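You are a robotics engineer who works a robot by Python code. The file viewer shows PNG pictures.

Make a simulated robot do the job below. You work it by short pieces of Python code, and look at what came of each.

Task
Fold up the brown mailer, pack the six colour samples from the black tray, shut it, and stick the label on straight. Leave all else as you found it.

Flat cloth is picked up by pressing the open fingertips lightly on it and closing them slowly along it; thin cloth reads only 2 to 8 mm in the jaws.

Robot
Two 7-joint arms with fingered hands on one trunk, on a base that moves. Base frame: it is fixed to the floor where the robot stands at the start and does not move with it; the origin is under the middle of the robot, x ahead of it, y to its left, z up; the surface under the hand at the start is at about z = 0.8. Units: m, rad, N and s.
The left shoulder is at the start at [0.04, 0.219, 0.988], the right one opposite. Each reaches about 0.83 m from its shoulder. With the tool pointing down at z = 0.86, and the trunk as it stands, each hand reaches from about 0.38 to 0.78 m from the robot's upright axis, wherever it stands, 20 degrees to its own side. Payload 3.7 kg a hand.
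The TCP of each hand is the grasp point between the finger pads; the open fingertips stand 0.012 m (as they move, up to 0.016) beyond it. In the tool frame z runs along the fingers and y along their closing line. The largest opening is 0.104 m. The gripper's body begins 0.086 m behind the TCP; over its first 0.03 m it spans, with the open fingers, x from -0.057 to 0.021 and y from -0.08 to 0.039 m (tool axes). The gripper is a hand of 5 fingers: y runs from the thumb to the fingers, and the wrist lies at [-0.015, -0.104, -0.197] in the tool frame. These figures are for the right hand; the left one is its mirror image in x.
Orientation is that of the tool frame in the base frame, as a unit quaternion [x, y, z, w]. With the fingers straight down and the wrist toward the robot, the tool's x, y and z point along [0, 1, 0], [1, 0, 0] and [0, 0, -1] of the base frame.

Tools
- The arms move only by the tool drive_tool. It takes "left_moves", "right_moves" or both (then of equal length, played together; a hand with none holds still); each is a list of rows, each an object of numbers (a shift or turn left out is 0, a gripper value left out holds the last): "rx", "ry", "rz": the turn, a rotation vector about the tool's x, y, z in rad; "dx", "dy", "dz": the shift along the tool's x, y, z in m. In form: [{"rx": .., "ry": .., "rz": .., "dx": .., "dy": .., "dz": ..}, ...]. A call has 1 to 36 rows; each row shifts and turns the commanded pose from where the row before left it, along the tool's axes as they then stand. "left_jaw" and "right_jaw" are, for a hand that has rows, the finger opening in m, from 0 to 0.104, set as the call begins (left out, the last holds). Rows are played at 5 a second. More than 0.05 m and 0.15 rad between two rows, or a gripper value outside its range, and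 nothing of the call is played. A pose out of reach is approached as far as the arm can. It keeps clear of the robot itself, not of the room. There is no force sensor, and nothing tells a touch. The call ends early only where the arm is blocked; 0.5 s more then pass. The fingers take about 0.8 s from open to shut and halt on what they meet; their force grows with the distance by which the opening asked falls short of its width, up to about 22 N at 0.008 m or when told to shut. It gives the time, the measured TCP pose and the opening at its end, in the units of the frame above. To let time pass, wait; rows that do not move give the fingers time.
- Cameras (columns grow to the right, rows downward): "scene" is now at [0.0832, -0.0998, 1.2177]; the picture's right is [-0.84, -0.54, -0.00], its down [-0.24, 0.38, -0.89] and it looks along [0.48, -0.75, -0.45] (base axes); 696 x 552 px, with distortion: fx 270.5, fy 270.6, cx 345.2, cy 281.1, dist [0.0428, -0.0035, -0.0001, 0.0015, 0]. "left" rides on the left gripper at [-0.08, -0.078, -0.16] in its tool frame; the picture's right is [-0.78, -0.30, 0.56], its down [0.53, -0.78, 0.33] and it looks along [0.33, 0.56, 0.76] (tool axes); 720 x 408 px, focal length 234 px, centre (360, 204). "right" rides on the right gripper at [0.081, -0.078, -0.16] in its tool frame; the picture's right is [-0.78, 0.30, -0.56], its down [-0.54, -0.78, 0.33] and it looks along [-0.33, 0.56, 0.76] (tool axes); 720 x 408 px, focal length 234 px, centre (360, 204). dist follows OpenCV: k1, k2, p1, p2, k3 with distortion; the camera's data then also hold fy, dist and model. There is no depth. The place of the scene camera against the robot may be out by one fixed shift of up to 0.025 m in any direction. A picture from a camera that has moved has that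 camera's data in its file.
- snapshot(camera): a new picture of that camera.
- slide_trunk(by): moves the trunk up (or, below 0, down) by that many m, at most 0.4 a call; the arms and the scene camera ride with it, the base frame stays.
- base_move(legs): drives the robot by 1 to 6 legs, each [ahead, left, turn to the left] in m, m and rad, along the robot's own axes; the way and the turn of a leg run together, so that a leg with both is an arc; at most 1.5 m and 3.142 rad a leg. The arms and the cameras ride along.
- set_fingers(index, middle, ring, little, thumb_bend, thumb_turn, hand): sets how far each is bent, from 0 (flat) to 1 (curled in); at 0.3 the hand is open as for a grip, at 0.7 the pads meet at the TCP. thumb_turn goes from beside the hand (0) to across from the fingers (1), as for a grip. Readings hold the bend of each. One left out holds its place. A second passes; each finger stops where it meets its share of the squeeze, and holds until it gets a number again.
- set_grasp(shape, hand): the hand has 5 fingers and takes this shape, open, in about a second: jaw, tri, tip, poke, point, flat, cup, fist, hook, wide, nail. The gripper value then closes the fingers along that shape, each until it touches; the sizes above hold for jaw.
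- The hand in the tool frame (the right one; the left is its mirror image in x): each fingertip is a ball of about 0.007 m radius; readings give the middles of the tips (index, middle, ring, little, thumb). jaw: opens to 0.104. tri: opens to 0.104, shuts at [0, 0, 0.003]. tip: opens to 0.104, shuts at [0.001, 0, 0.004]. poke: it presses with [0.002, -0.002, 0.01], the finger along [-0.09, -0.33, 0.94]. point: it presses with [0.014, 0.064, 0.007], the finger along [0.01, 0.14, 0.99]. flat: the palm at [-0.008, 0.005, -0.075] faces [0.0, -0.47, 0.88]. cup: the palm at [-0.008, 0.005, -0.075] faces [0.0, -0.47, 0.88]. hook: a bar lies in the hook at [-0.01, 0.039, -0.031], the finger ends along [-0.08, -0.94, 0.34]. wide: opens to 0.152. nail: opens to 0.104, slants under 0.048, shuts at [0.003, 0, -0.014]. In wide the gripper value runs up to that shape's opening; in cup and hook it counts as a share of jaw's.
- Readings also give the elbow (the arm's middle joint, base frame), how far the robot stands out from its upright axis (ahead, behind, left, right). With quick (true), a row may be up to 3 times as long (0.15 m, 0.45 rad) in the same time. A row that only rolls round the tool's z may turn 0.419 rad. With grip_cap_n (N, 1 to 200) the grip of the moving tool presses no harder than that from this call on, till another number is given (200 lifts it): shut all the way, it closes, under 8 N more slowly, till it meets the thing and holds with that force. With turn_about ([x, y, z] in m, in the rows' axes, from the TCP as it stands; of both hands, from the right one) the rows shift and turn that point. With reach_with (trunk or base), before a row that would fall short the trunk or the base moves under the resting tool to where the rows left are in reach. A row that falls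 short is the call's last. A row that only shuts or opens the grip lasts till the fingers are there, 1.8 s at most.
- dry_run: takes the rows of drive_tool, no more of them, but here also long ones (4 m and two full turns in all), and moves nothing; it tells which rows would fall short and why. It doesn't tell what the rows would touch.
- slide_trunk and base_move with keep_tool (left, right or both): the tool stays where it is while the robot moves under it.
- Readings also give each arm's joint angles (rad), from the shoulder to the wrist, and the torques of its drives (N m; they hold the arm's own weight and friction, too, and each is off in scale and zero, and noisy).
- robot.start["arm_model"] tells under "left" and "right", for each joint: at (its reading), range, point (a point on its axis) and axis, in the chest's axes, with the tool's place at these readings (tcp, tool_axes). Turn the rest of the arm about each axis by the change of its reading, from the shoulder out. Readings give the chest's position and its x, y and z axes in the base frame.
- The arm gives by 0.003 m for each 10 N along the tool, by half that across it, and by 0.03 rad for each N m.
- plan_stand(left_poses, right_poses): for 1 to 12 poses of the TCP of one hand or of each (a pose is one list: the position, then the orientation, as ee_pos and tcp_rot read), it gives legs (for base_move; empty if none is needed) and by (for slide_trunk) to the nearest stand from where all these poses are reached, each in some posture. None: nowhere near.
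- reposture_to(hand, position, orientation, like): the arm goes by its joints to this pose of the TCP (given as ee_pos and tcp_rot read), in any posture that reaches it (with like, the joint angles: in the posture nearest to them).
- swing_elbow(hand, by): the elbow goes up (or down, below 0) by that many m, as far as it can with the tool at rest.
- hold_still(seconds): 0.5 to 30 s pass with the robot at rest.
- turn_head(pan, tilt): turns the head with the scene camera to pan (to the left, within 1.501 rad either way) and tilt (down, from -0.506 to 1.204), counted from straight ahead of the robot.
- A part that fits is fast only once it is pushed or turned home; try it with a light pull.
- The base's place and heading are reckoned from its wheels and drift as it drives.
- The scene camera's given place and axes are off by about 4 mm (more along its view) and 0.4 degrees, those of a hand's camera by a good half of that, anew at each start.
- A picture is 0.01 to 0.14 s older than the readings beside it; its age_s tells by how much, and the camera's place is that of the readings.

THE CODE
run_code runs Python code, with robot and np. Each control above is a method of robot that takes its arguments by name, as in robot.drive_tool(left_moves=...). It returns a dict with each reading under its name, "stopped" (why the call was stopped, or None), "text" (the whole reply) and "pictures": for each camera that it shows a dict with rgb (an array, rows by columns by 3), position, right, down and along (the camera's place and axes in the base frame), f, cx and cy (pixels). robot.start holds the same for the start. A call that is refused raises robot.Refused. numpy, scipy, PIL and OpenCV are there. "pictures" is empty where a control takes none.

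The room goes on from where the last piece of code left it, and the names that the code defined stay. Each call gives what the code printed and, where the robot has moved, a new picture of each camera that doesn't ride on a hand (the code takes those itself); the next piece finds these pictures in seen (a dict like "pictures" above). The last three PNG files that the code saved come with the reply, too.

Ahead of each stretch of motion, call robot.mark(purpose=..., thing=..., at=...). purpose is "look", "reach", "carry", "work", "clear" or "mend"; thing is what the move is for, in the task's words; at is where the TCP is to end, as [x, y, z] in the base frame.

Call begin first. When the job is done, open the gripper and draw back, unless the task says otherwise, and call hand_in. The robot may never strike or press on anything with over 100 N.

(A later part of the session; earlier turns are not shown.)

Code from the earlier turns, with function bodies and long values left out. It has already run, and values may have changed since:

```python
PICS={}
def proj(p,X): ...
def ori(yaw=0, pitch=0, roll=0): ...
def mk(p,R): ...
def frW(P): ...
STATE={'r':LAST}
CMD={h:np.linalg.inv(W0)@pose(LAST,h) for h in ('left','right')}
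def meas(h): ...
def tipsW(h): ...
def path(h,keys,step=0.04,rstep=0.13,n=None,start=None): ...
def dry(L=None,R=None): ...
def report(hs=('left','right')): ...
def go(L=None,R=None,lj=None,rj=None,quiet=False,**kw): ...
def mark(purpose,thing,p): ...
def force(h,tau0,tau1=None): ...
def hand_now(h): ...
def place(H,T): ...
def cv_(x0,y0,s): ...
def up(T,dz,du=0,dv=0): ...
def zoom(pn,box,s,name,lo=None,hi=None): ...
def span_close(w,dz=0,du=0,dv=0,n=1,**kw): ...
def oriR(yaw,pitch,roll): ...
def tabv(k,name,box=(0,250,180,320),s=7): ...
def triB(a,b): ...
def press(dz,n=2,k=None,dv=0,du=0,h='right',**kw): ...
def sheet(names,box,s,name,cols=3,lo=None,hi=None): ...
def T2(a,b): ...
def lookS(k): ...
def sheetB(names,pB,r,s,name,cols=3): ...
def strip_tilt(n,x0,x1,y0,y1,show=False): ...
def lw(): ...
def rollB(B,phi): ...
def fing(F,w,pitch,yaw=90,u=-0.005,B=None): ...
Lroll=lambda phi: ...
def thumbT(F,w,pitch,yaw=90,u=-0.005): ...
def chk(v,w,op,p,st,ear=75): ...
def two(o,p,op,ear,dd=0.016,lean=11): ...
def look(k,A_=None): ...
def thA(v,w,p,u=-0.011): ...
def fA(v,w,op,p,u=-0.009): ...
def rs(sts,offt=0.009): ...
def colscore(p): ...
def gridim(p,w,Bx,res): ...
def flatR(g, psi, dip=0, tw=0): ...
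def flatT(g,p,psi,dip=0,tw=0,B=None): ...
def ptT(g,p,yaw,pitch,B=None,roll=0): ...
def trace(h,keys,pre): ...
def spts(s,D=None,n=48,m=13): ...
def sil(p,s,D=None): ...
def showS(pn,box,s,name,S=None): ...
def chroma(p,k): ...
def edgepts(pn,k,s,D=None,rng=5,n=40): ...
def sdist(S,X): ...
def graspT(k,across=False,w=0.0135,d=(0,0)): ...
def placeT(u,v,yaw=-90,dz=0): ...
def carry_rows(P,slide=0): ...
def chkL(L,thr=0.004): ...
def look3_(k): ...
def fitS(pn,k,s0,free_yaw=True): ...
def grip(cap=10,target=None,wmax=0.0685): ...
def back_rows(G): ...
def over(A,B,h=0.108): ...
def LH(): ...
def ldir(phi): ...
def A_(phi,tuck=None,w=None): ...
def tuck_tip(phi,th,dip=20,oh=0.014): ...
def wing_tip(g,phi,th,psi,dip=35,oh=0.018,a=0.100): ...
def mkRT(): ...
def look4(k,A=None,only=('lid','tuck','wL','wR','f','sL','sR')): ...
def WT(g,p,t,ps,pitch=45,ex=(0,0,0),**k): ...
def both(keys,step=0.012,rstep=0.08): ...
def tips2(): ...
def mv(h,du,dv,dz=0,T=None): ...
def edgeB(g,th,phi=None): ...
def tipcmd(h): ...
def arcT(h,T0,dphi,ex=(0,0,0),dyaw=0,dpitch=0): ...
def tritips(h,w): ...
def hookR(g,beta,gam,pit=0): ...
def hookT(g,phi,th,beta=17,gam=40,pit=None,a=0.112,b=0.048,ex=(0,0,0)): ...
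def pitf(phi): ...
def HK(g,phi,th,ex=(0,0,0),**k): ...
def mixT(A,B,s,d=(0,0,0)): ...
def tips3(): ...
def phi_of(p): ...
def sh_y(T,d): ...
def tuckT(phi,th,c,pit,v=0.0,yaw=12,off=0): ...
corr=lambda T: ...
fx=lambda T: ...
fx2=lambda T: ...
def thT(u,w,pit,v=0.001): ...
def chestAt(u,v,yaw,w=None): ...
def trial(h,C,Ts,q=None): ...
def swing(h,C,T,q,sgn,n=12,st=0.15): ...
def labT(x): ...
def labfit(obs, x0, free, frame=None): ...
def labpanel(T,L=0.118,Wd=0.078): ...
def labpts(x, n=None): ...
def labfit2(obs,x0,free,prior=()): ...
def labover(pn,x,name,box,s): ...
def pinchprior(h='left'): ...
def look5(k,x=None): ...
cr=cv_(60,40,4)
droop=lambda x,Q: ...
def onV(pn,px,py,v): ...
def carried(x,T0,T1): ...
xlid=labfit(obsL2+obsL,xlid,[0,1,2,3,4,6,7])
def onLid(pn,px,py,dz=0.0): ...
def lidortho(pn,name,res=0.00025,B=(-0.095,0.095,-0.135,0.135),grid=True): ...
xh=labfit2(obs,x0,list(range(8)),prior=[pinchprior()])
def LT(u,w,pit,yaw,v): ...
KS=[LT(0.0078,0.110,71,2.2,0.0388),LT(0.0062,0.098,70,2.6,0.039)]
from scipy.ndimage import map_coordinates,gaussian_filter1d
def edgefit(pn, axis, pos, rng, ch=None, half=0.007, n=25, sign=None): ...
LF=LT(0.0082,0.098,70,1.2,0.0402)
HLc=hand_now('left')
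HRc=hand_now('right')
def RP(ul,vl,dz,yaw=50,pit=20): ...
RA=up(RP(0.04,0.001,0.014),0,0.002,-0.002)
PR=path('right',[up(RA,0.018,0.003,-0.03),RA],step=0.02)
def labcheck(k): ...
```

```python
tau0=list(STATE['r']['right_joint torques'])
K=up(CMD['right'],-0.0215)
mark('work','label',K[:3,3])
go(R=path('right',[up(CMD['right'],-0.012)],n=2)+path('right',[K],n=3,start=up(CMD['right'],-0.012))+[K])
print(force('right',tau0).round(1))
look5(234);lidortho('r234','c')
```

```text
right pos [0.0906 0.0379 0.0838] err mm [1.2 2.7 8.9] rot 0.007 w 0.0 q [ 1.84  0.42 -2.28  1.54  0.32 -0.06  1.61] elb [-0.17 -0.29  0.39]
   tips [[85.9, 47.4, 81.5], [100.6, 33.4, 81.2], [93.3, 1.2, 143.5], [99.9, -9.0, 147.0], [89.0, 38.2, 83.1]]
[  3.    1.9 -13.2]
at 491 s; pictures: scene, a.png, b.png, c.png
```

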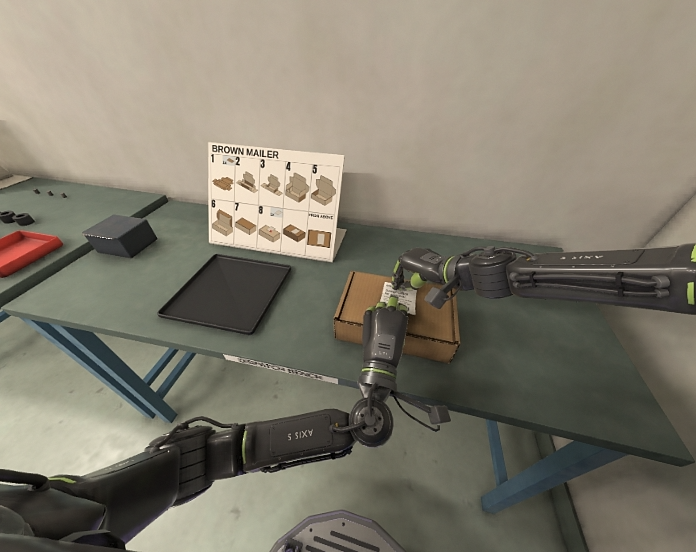

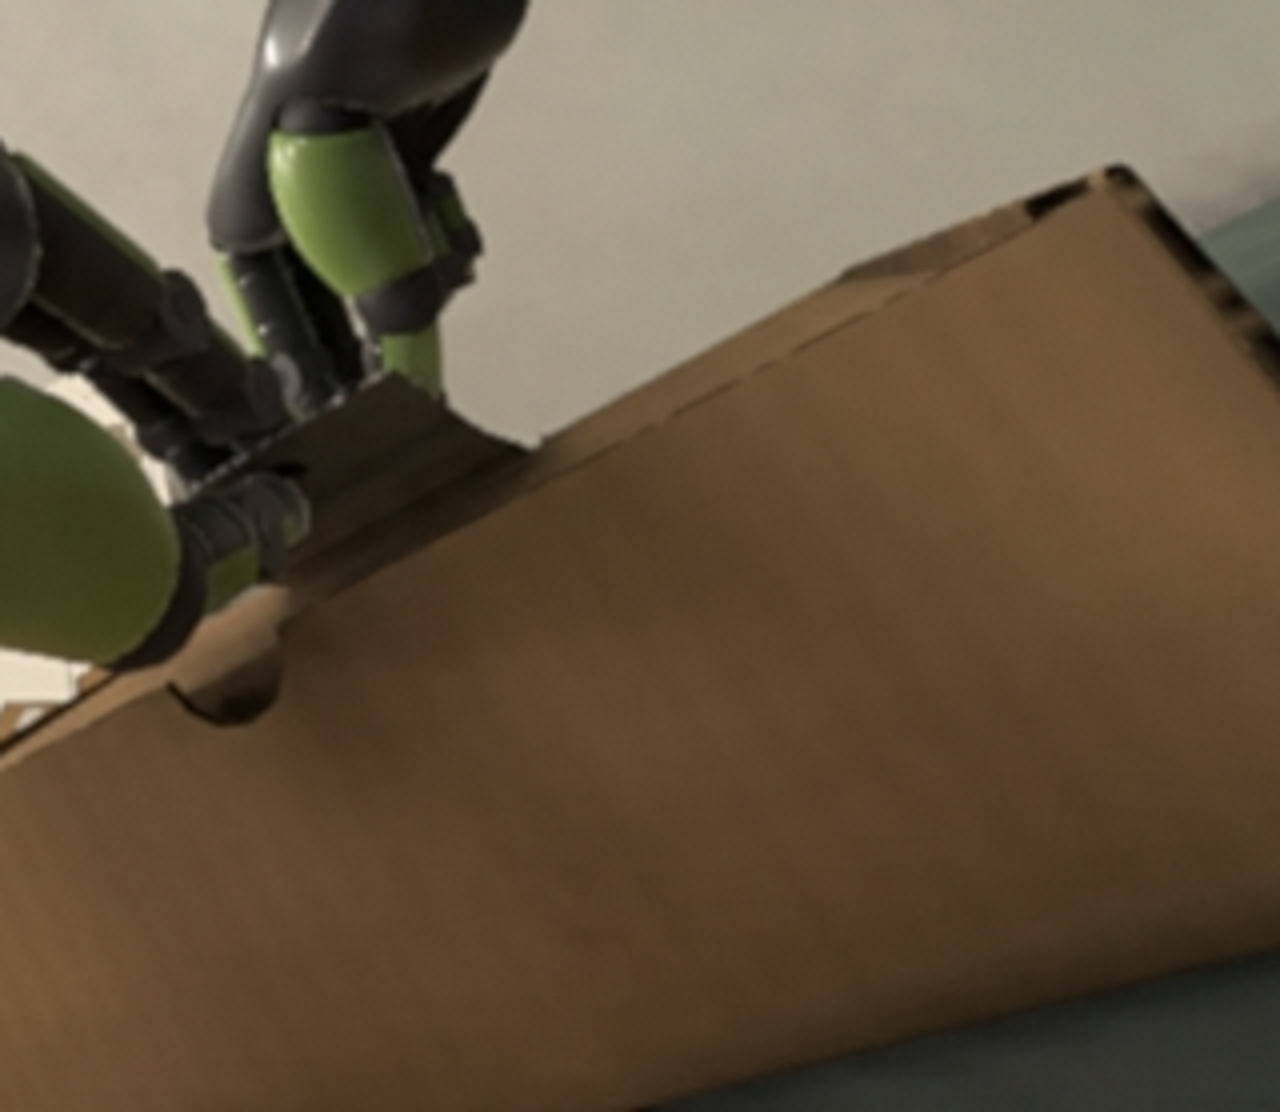

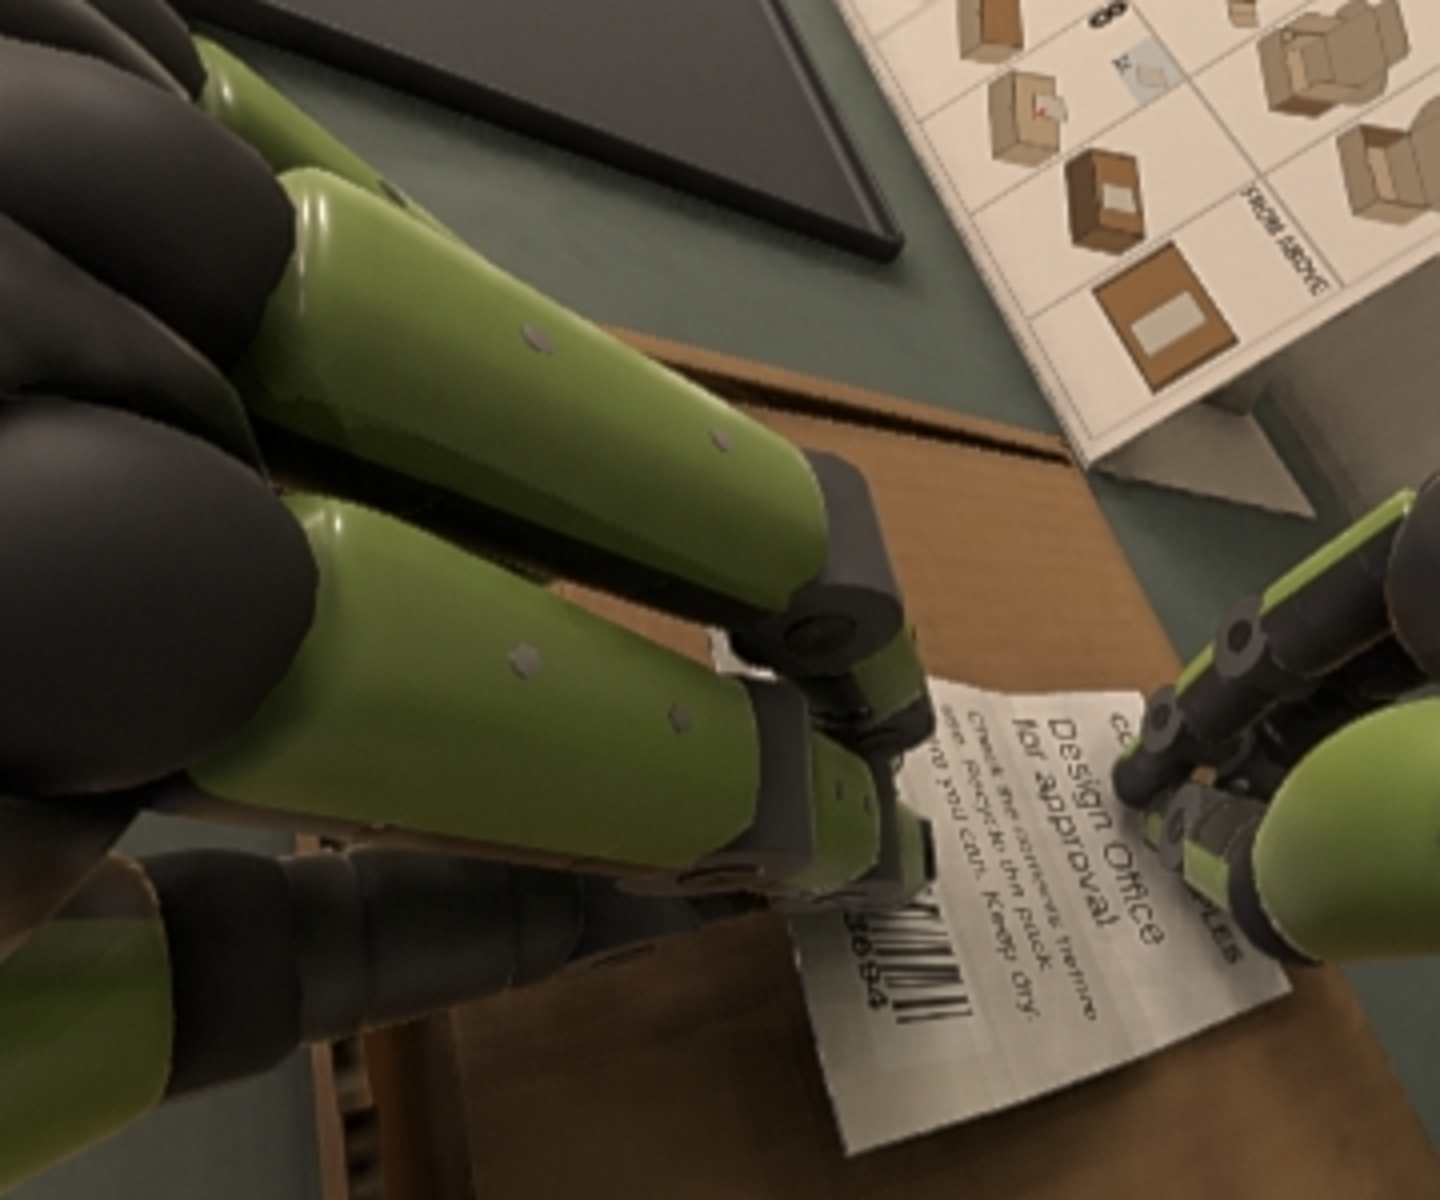

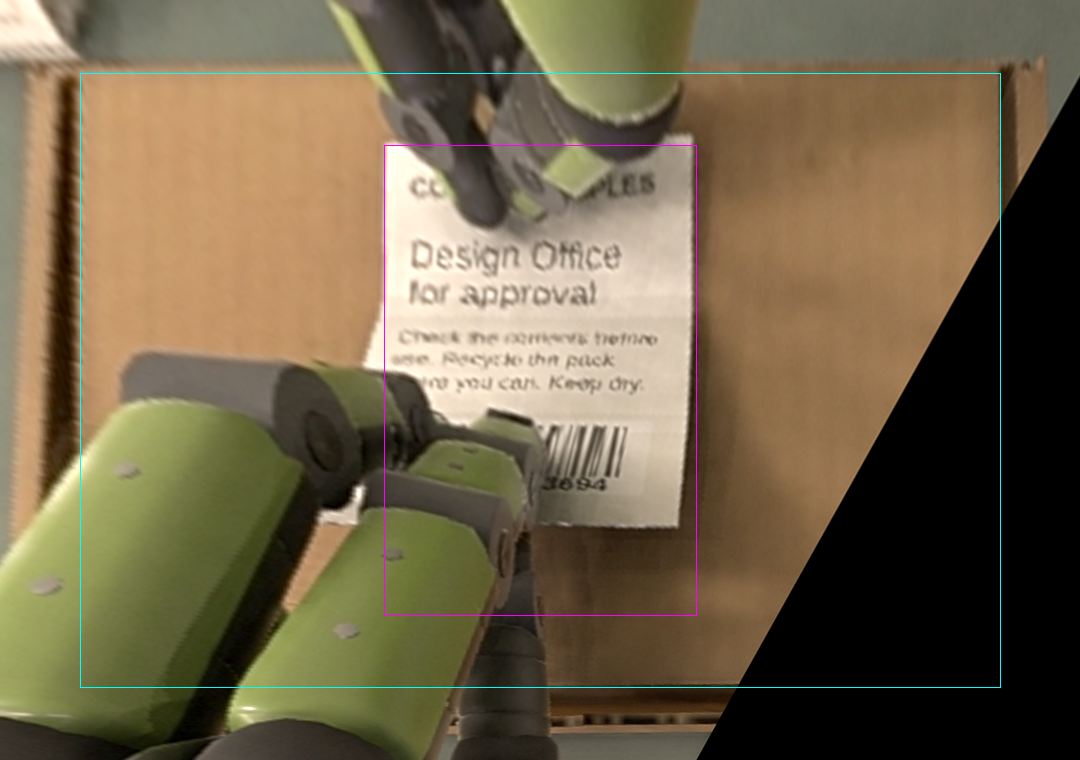

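```python
L0=CMD['left'];K=up(L0,0.006,-0.045)
mark('clear','label',K[:3,3])
go(L=[L0],lj=0.013,quiet=True);print(STATE['r']['left_gripper_width'])
go(L=path('left',[up(L0,0.001,-0.015),K],step=0.009))
look5(235);lidortho('r235','c')
```

```text
0.0179
left pos [-0.0363  0.0408  0.1045] err mm [ 1.3  0.6 -0. ] rot 0.004 w 0.018 q [ 0.34  0.26 -1.21  1.94 -1.4  -1.26  1.42] elb [-0.35  0.33  0.03]
   tips [[-27.7, 31.9, 116.3], [-27.5, 50.2, 116.3], [-92.3, 64.4, 117.2], [-98.8, 75.0, 117.5], [-40.6, 40.6, 85.1]]
at 495 s; pictures: scene, a.png, b.png, c.png
```

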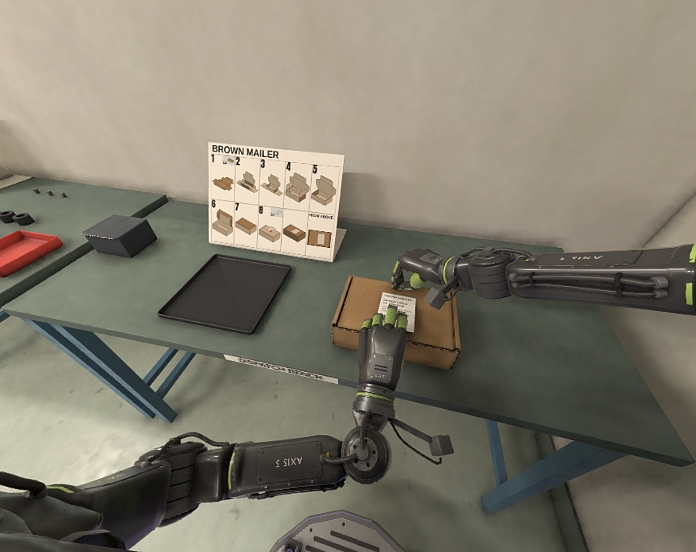

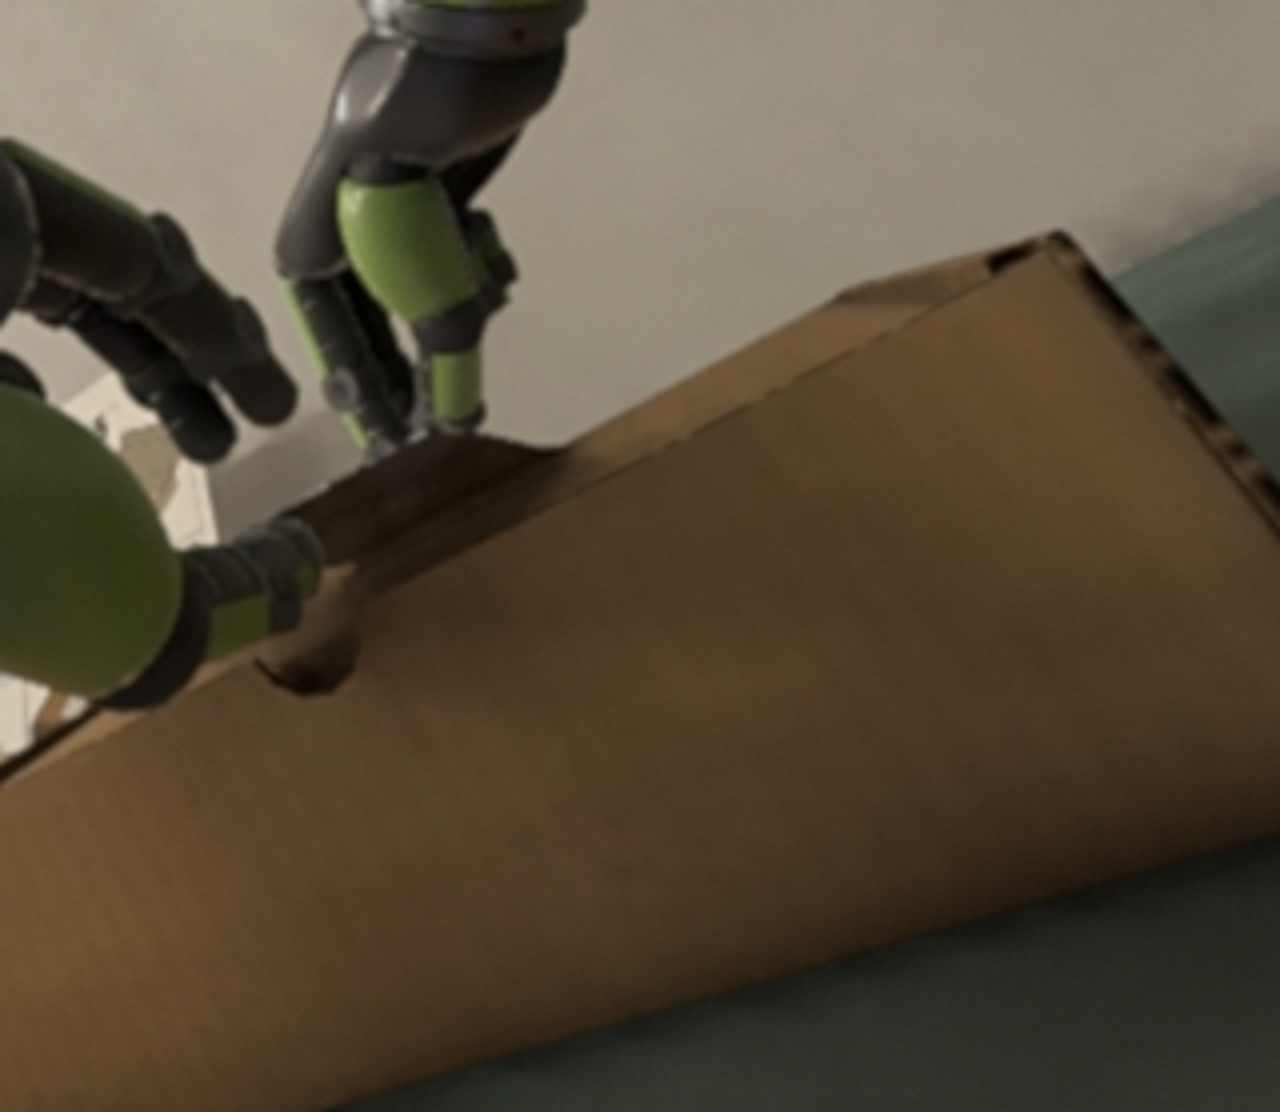

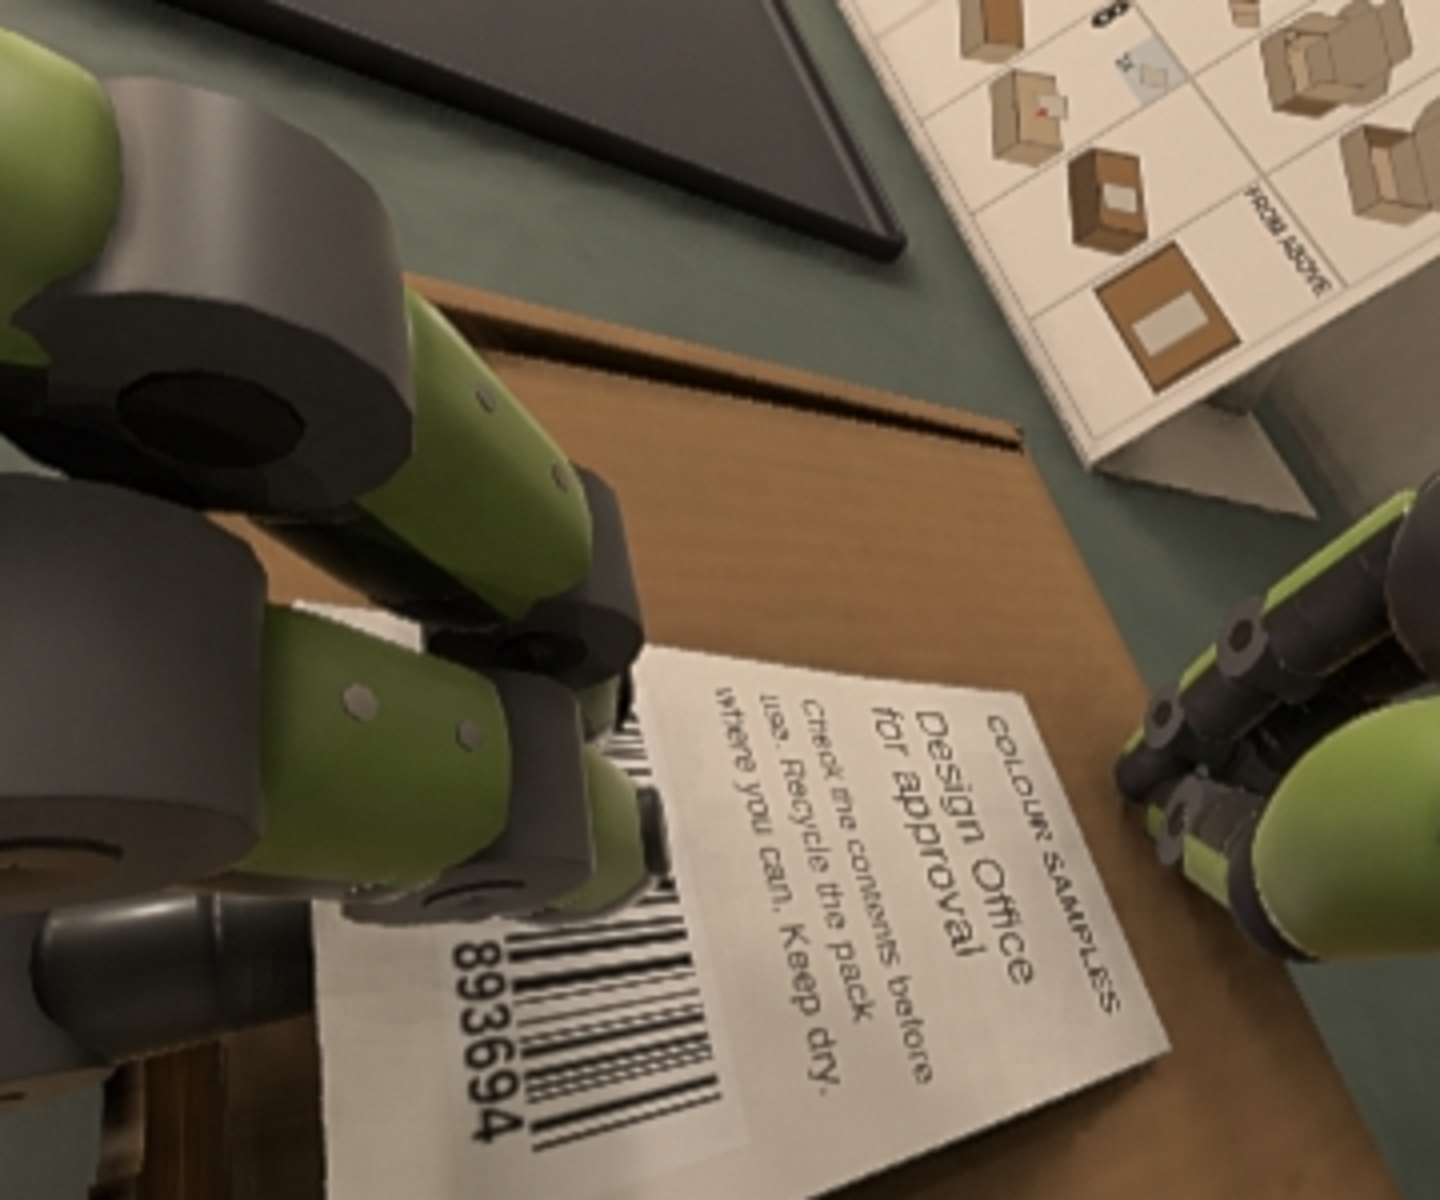

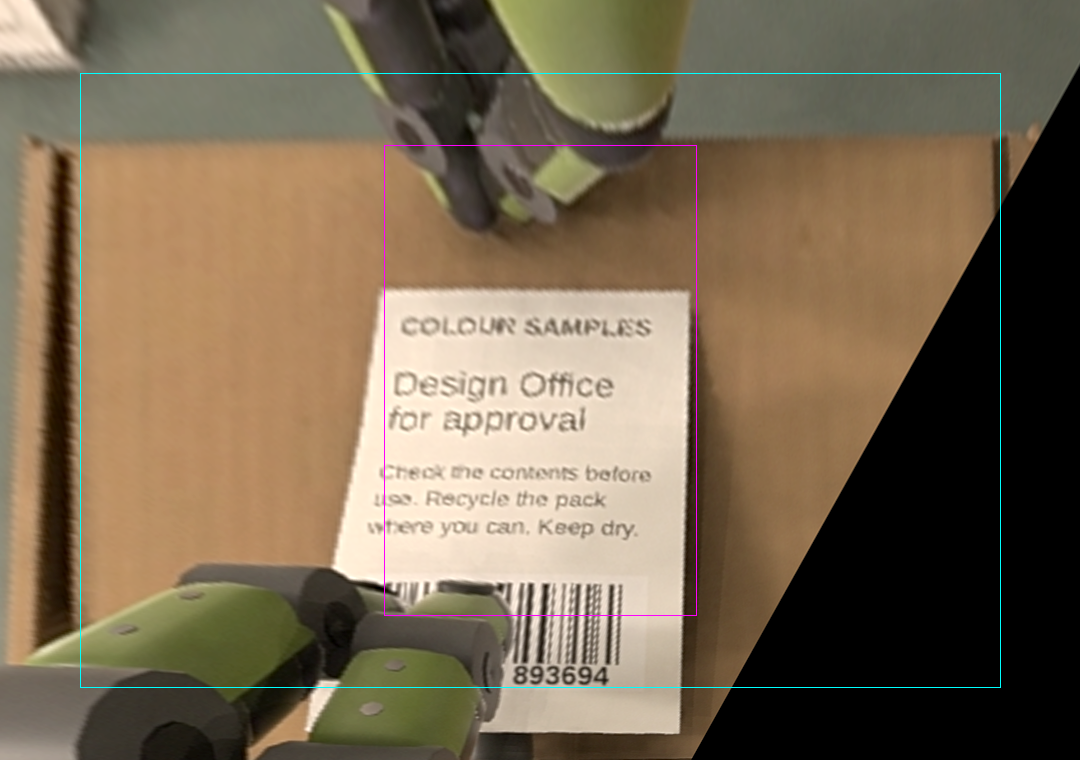

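```python
print(STATE['r']['left_fingertips'],STATE['r']['left_bend'],STATE['r']['left_joint torques']);report(['right']);print(force('right',tau0).round(1))
zoom('l235',(330,215,460,315),10,'a');zoom('r235',(20,200,240,408),5,'b');zoom('s235',(350,270,450,350),12,'c')
```

```text
[[-0.0092, 0.0139, 0.0038], [0.0091, 0.0142, 0.0044], [0.0249, -0.0071, -0.0565], [0.0356, -0.0089, -0.0624], [-0.0001, -0.0197, 0.0026]] [0.65, 0.65, 0.95, 0.96, 0.61, 1.0] [9.61, -4.76, 1.67, 7.73, -1.02, 0.25, 0.06]
right pos [0.0894 0.0378 0.0827] err mm [0.  2.6 7.8] rot 0.008 w 0.0 q [ 1.84  0.42 -2.28  1.54  0.32 -0.06  1.61] elb [-0.17 -0.29  0.38]
   tips [[86.2, 49.2, 81.0], [95.1, 31.2, 80.7], [91.9, 1.1, 142.4], [98.5, -9.1, 145.9], [89.9, 39.4, 81.9]]
[  1.4  -0.6 -11.4]
at 495 s; pictures: a.png, b.png, c.png
```

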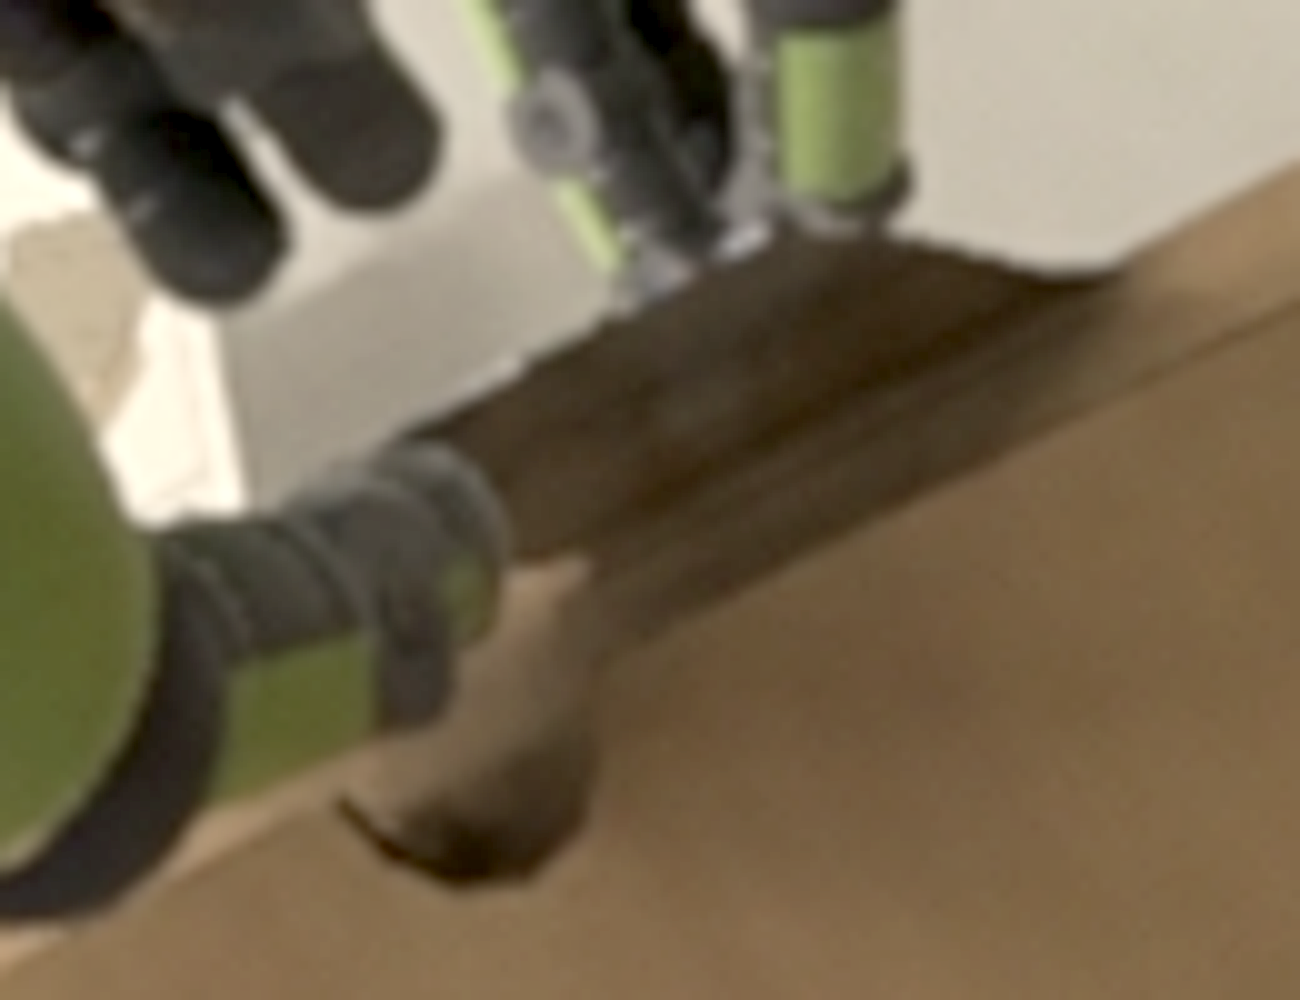

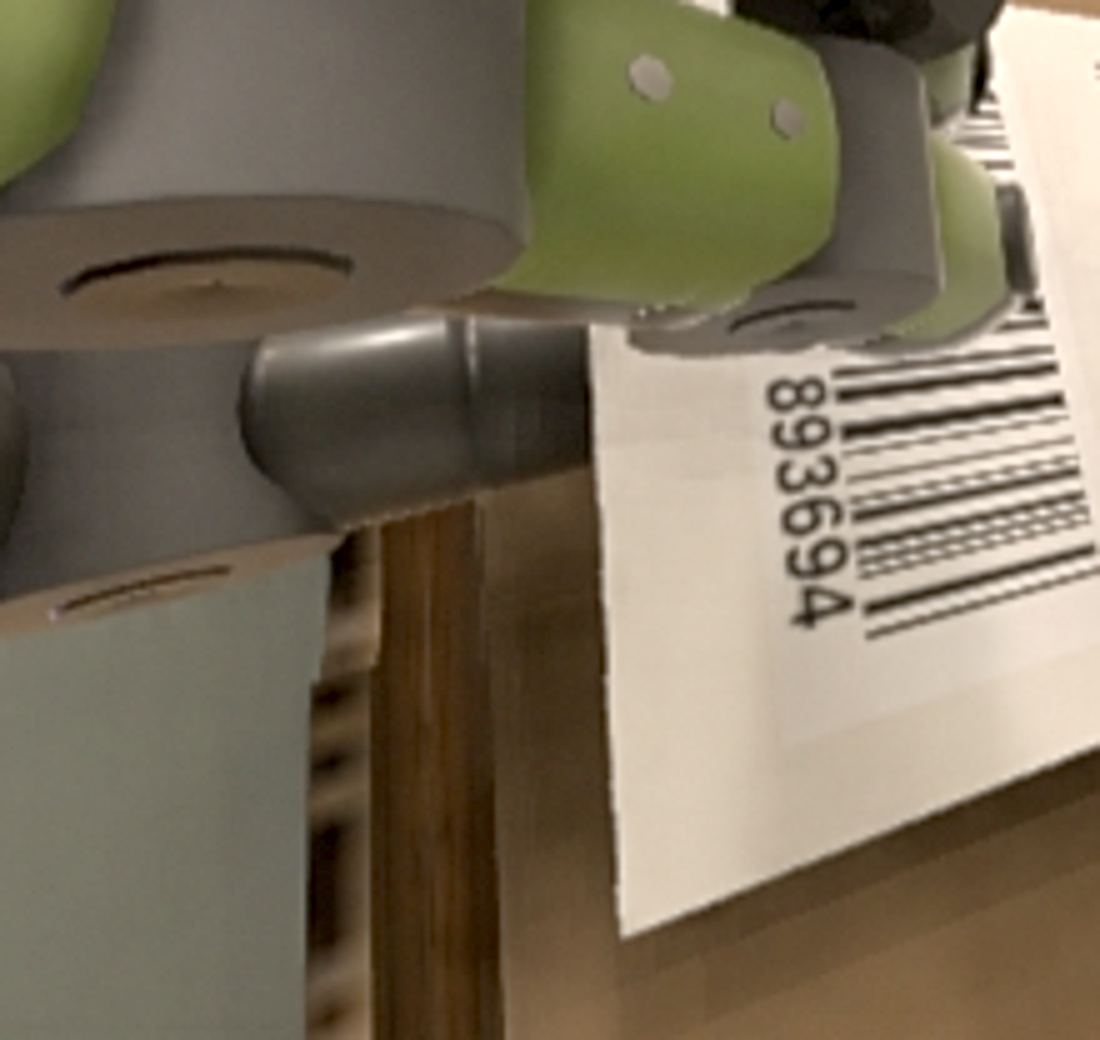

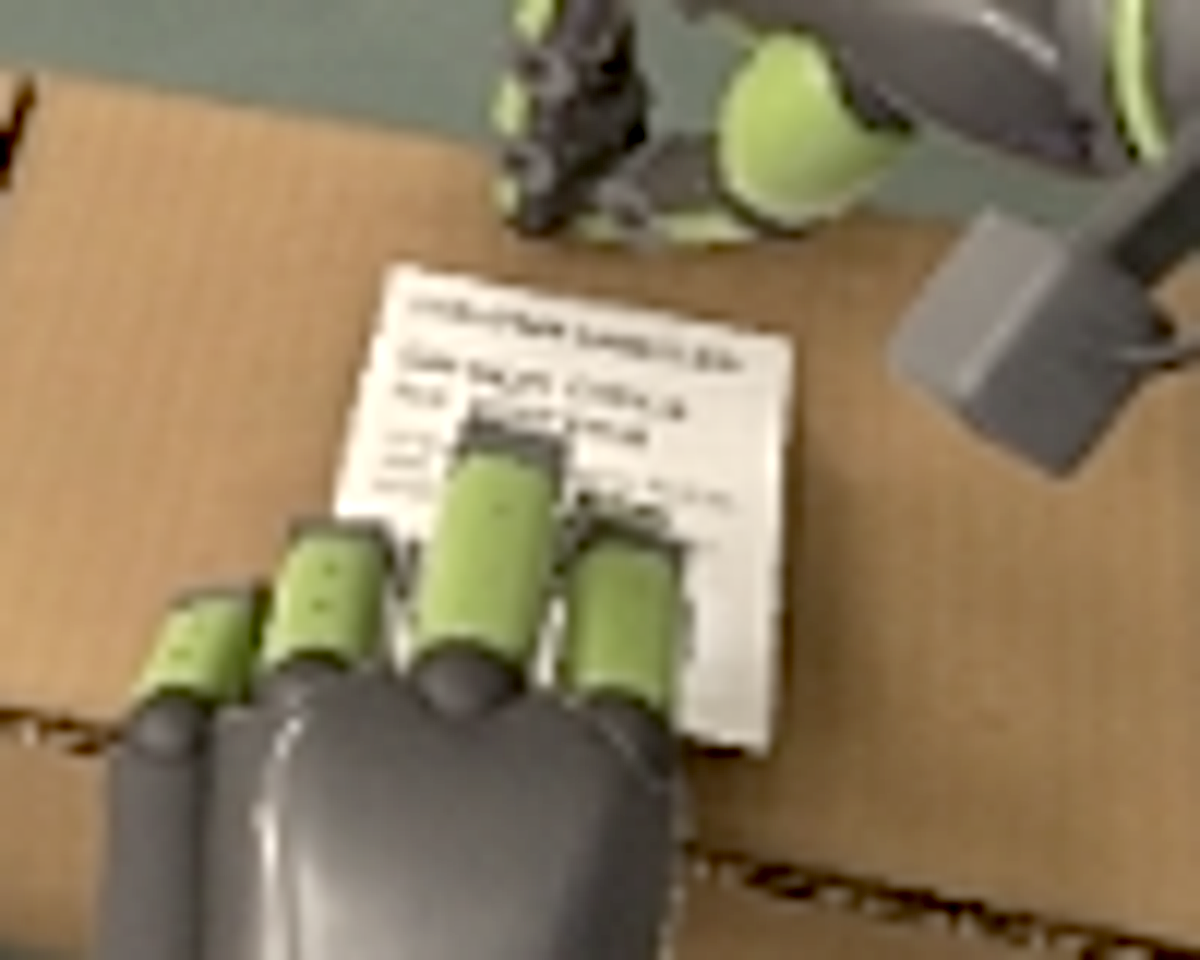

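```python
cb=cv_(20,200,5);ca=cv_(330,215,10)
obsL=[('r235',('BR','BL'),*cr(1060,527)),('r235',('BR','BL'),*cr(1130,660)),('r235',('BR','BL'),*cr(1330,1063)),('r235',('BR','BL'),*cr(1390,1185)),('r235',('FL','BL'),*cr(700,391)),('r235',('FL','BL'),*cr(980,444)),('r235',('FR','FL'),*cb(490,600)),('r235',('FR','FL'),*cb(502,1000))]
xlid0=xlid.copy()
xlid=labfit(obsL,xlid,[0,1,3])
lidortho('s235','a');lidortho('r235','b')
obs=[('r235',(0,0),*cb(623,938)),('r235',(0,1),*cr(293,601)),('r235',(3,0),*cr(1170,1048)),('r235',(3,1),*cr(1021,695)),('r235',((0,0),(0,1)),*cb(590,350)),('r235',((1,1),(2,1)),*cr(760,660)),('l235',(0,0),*ca(815,222)),('l235',(3,0),*ca(1125,268)),('l235',((0,0),(0,1)),*ca(450,408)),('l235',(3,1),*ca(585,555))]
x0=xh.copy();x0[:5]=[-0.04,0.038,0.094,0,20];x0[6:8]=[-8,-8]
xh=labfit2(obs,x0,list(range(8)),prior=[lambda x,Q:(Q[3].mean(0)-labT(xlid)[:3,3])@labT(xlid)[:3,2]*1000-0.3]);Q=labpts(xh);LT_=labT(xlid);print((((Q.reshape(-1,3)-LT_[:3,3])@LT_[:3,:3])*1e3).round(1).tolist())
print(tipsW('left')[[0,1,4]].round(4));labover('r235',xh,'c',(60,150,400,408),4)
HLc=hand_now('left');HRc=hand_now('right')
def gap(TL,TR):
    Y=place(HLc,TL);X_=place(HRc,TR);D=np.linalg.norm(X_[:,None]-Y[None],axis=2)-HRc[2][:,None]-HLc[2][None];i,j=np.unravel_index(D.argmin(),D.shape);return round(D.min(),3),HRc[0][i],HLc[0][j]
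print(gap(meas('left'),meas('right')))
```

```text
[ 0.031   0.0381  0.0715  0.4473 -2.1914  0.      0.1537  0.2302] res [-0.7  0.  -0.4 -0.6 -0.1  0.1  0.6  0.1]
[ -0.0414   0.0397   0.0919  -0.4422   0.4842  -0.5002  31.1564 -35.5947
   1.1554] res [ 0.3 -0.2 -0.5 -1.2  0.7  0.4 -1.1 -1.7  0.1  0.   0.4 -0.7  2.5 -1.1
  1.9  1.2  0.4  0.4]
[[-72.2, -36.8, 23.5], [-71.0, 41.2, 22.8], [-33.1, -37.4, 21.6], [-31.9, 40.6, 20.9], [-0.5, -38.1, -0.2], [0.6, 39.9, -0.9], [38.6, -38.7, 1.0], [39.8, 39.3, 0.3]]
[[-0.0277  0.0319  0.1163]
 [-0.0275  0.0502  0.1163]
 [-0.0406  0.0406  0.0851]]
(np.float64(0.045), np.str_('cam'), np.str_('i0'))
at 495 s; pictures: a.png, b.png, c.png
```

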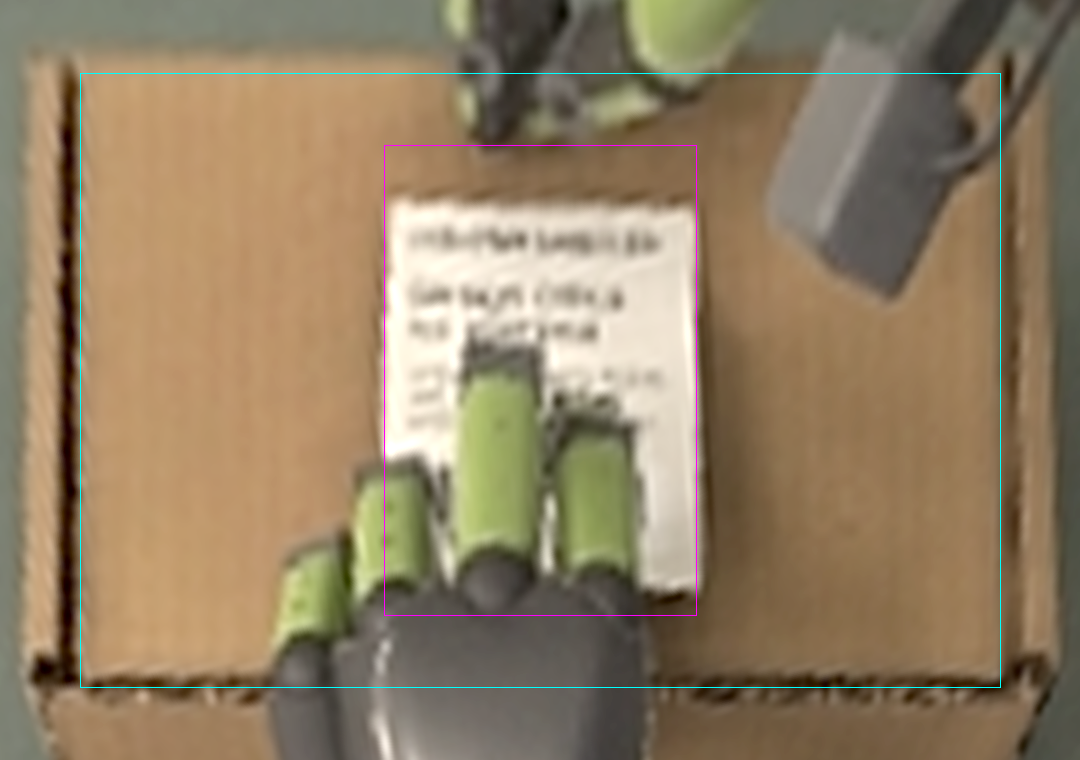

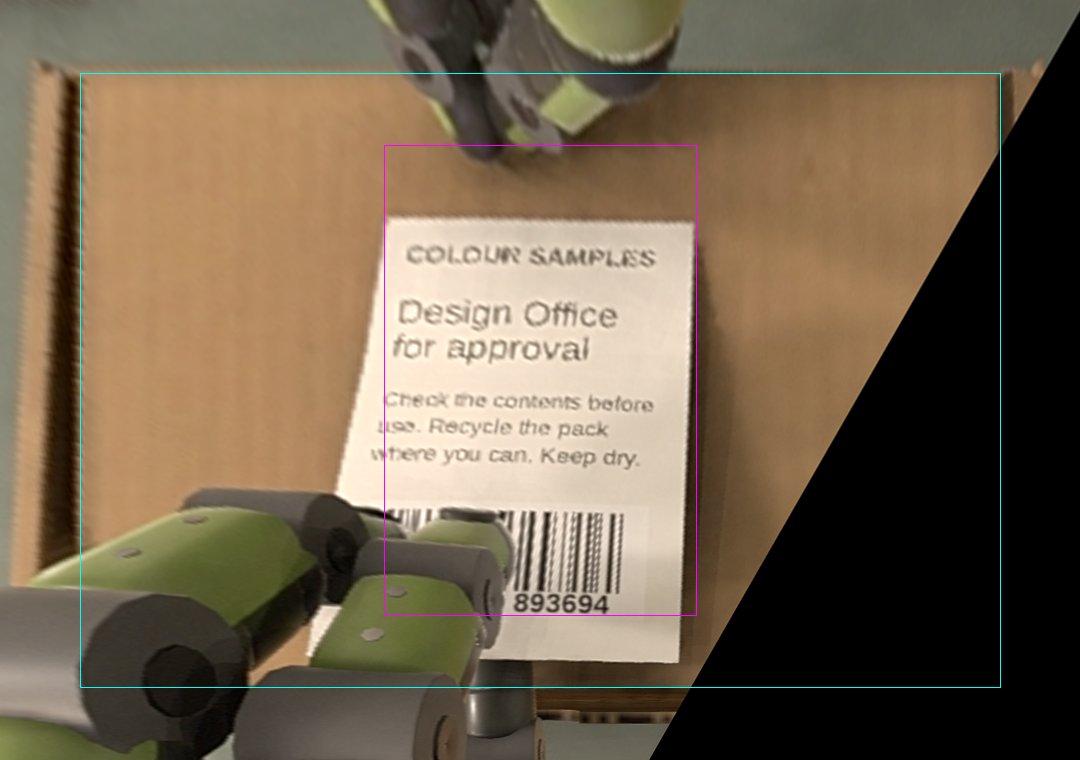

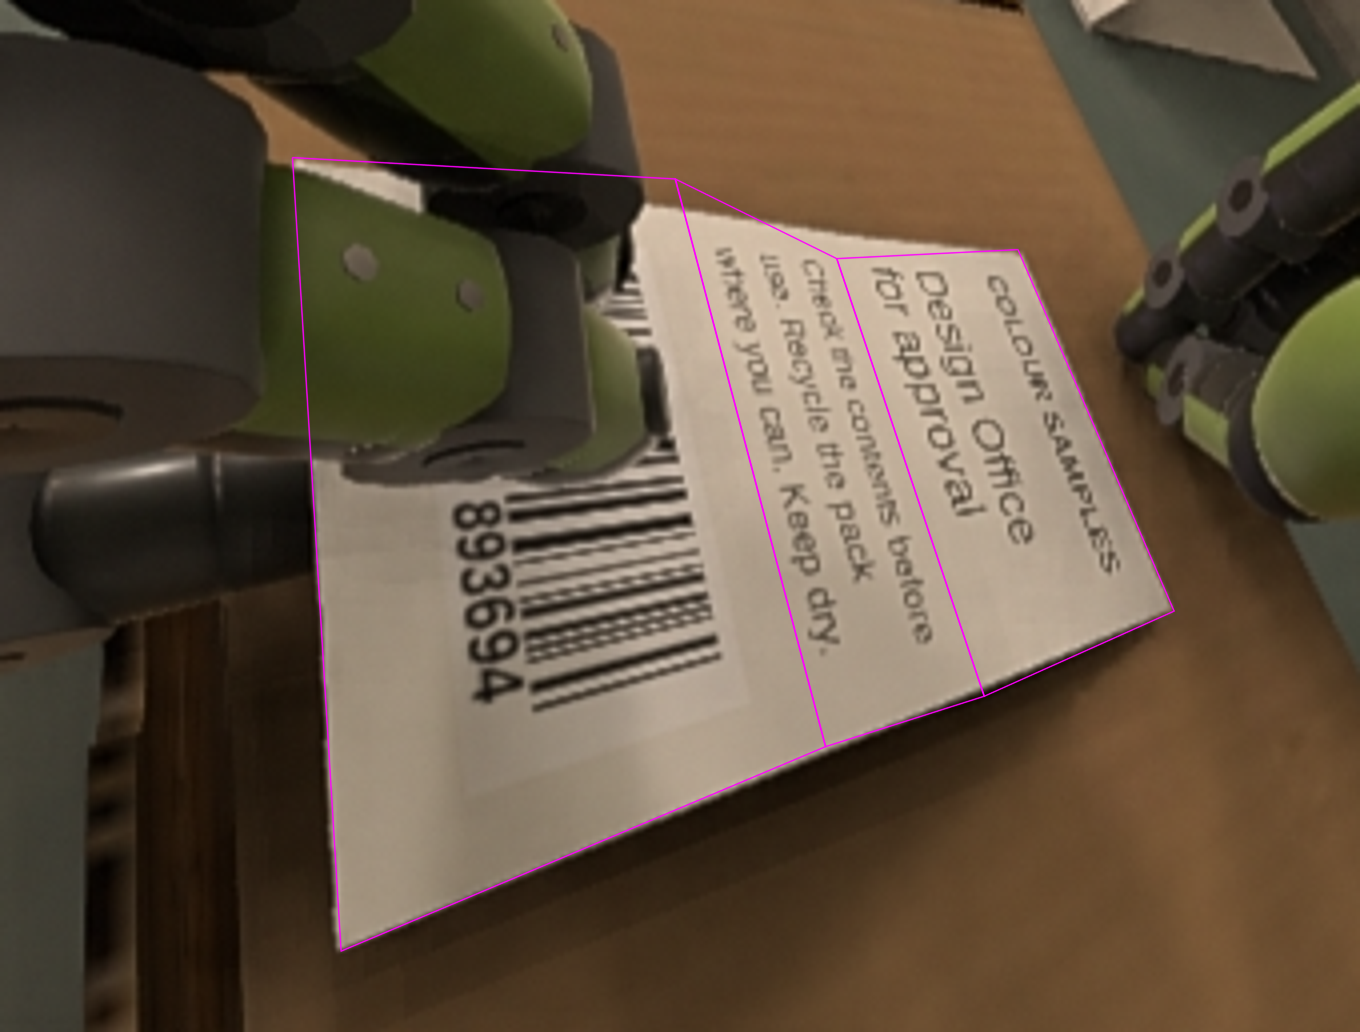

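```python
L0=CMD['left'];R0=CMD['right']
RA=up(RP(0.04,0.001,0.016),0,0.0,-0.003)
La=up(L0,0.004,0.001);Lb=up(L0,0.005,0.019)
PL=[up(L0,0.002),La]+path('left',[Lb],start=La,n=5)
PR=path('right',[up(R0,0.02)],n=2)+path('right',[RA],start=up(R0,0.02),n=3)
print(gap(Lb,RA),gap(La,RA))
mark('mend','label',Lb[:3,3])
go(PL,PR)
look5(236);lidortho('r236','c');lidortho('s236','b')
```

```text
(np.float64(0.043), np.str_('t0'), np.str_('i1')) (np.float64(0.053), np.str_('cam'), np.str_('i0'))
left pos [-0.0194  0.0405  0.1095] err mm [-0.8  0.3 -0. ] rot 0.006 w 0.017 q [ 0.36  0.25 -1.18  1.91 -1.36 -1.23  1.42] elb [-0.34  0.32  0.03]
   tips [[-10.8, 31.6, 121.2], [-10.6, 49.9, 121.3], [-75.5, 64.0, 122.3], [-81.9, 74.6, 122.6], [-23.7, 40.3, 90.1]]
right pos [0.0691 0.0377 0.0984] err mm [-0.3  3.5  0.3] rot 0.004 w 0.0 q [ 1.91  0.45 -2.3   1.66  0.34 -0.11  1.61] elb [-0.18 -0.3   0.41]
   tips [[66.3, 48.0, 96.4], [74.7, 31.1, 96.4], [72.0, 1.2, 158.2], [78.6, -9.0, 161.7], [68.8, 38.8, 97.7]]
at 497 s; pictures: scene, a.png, c.png, b.png
```

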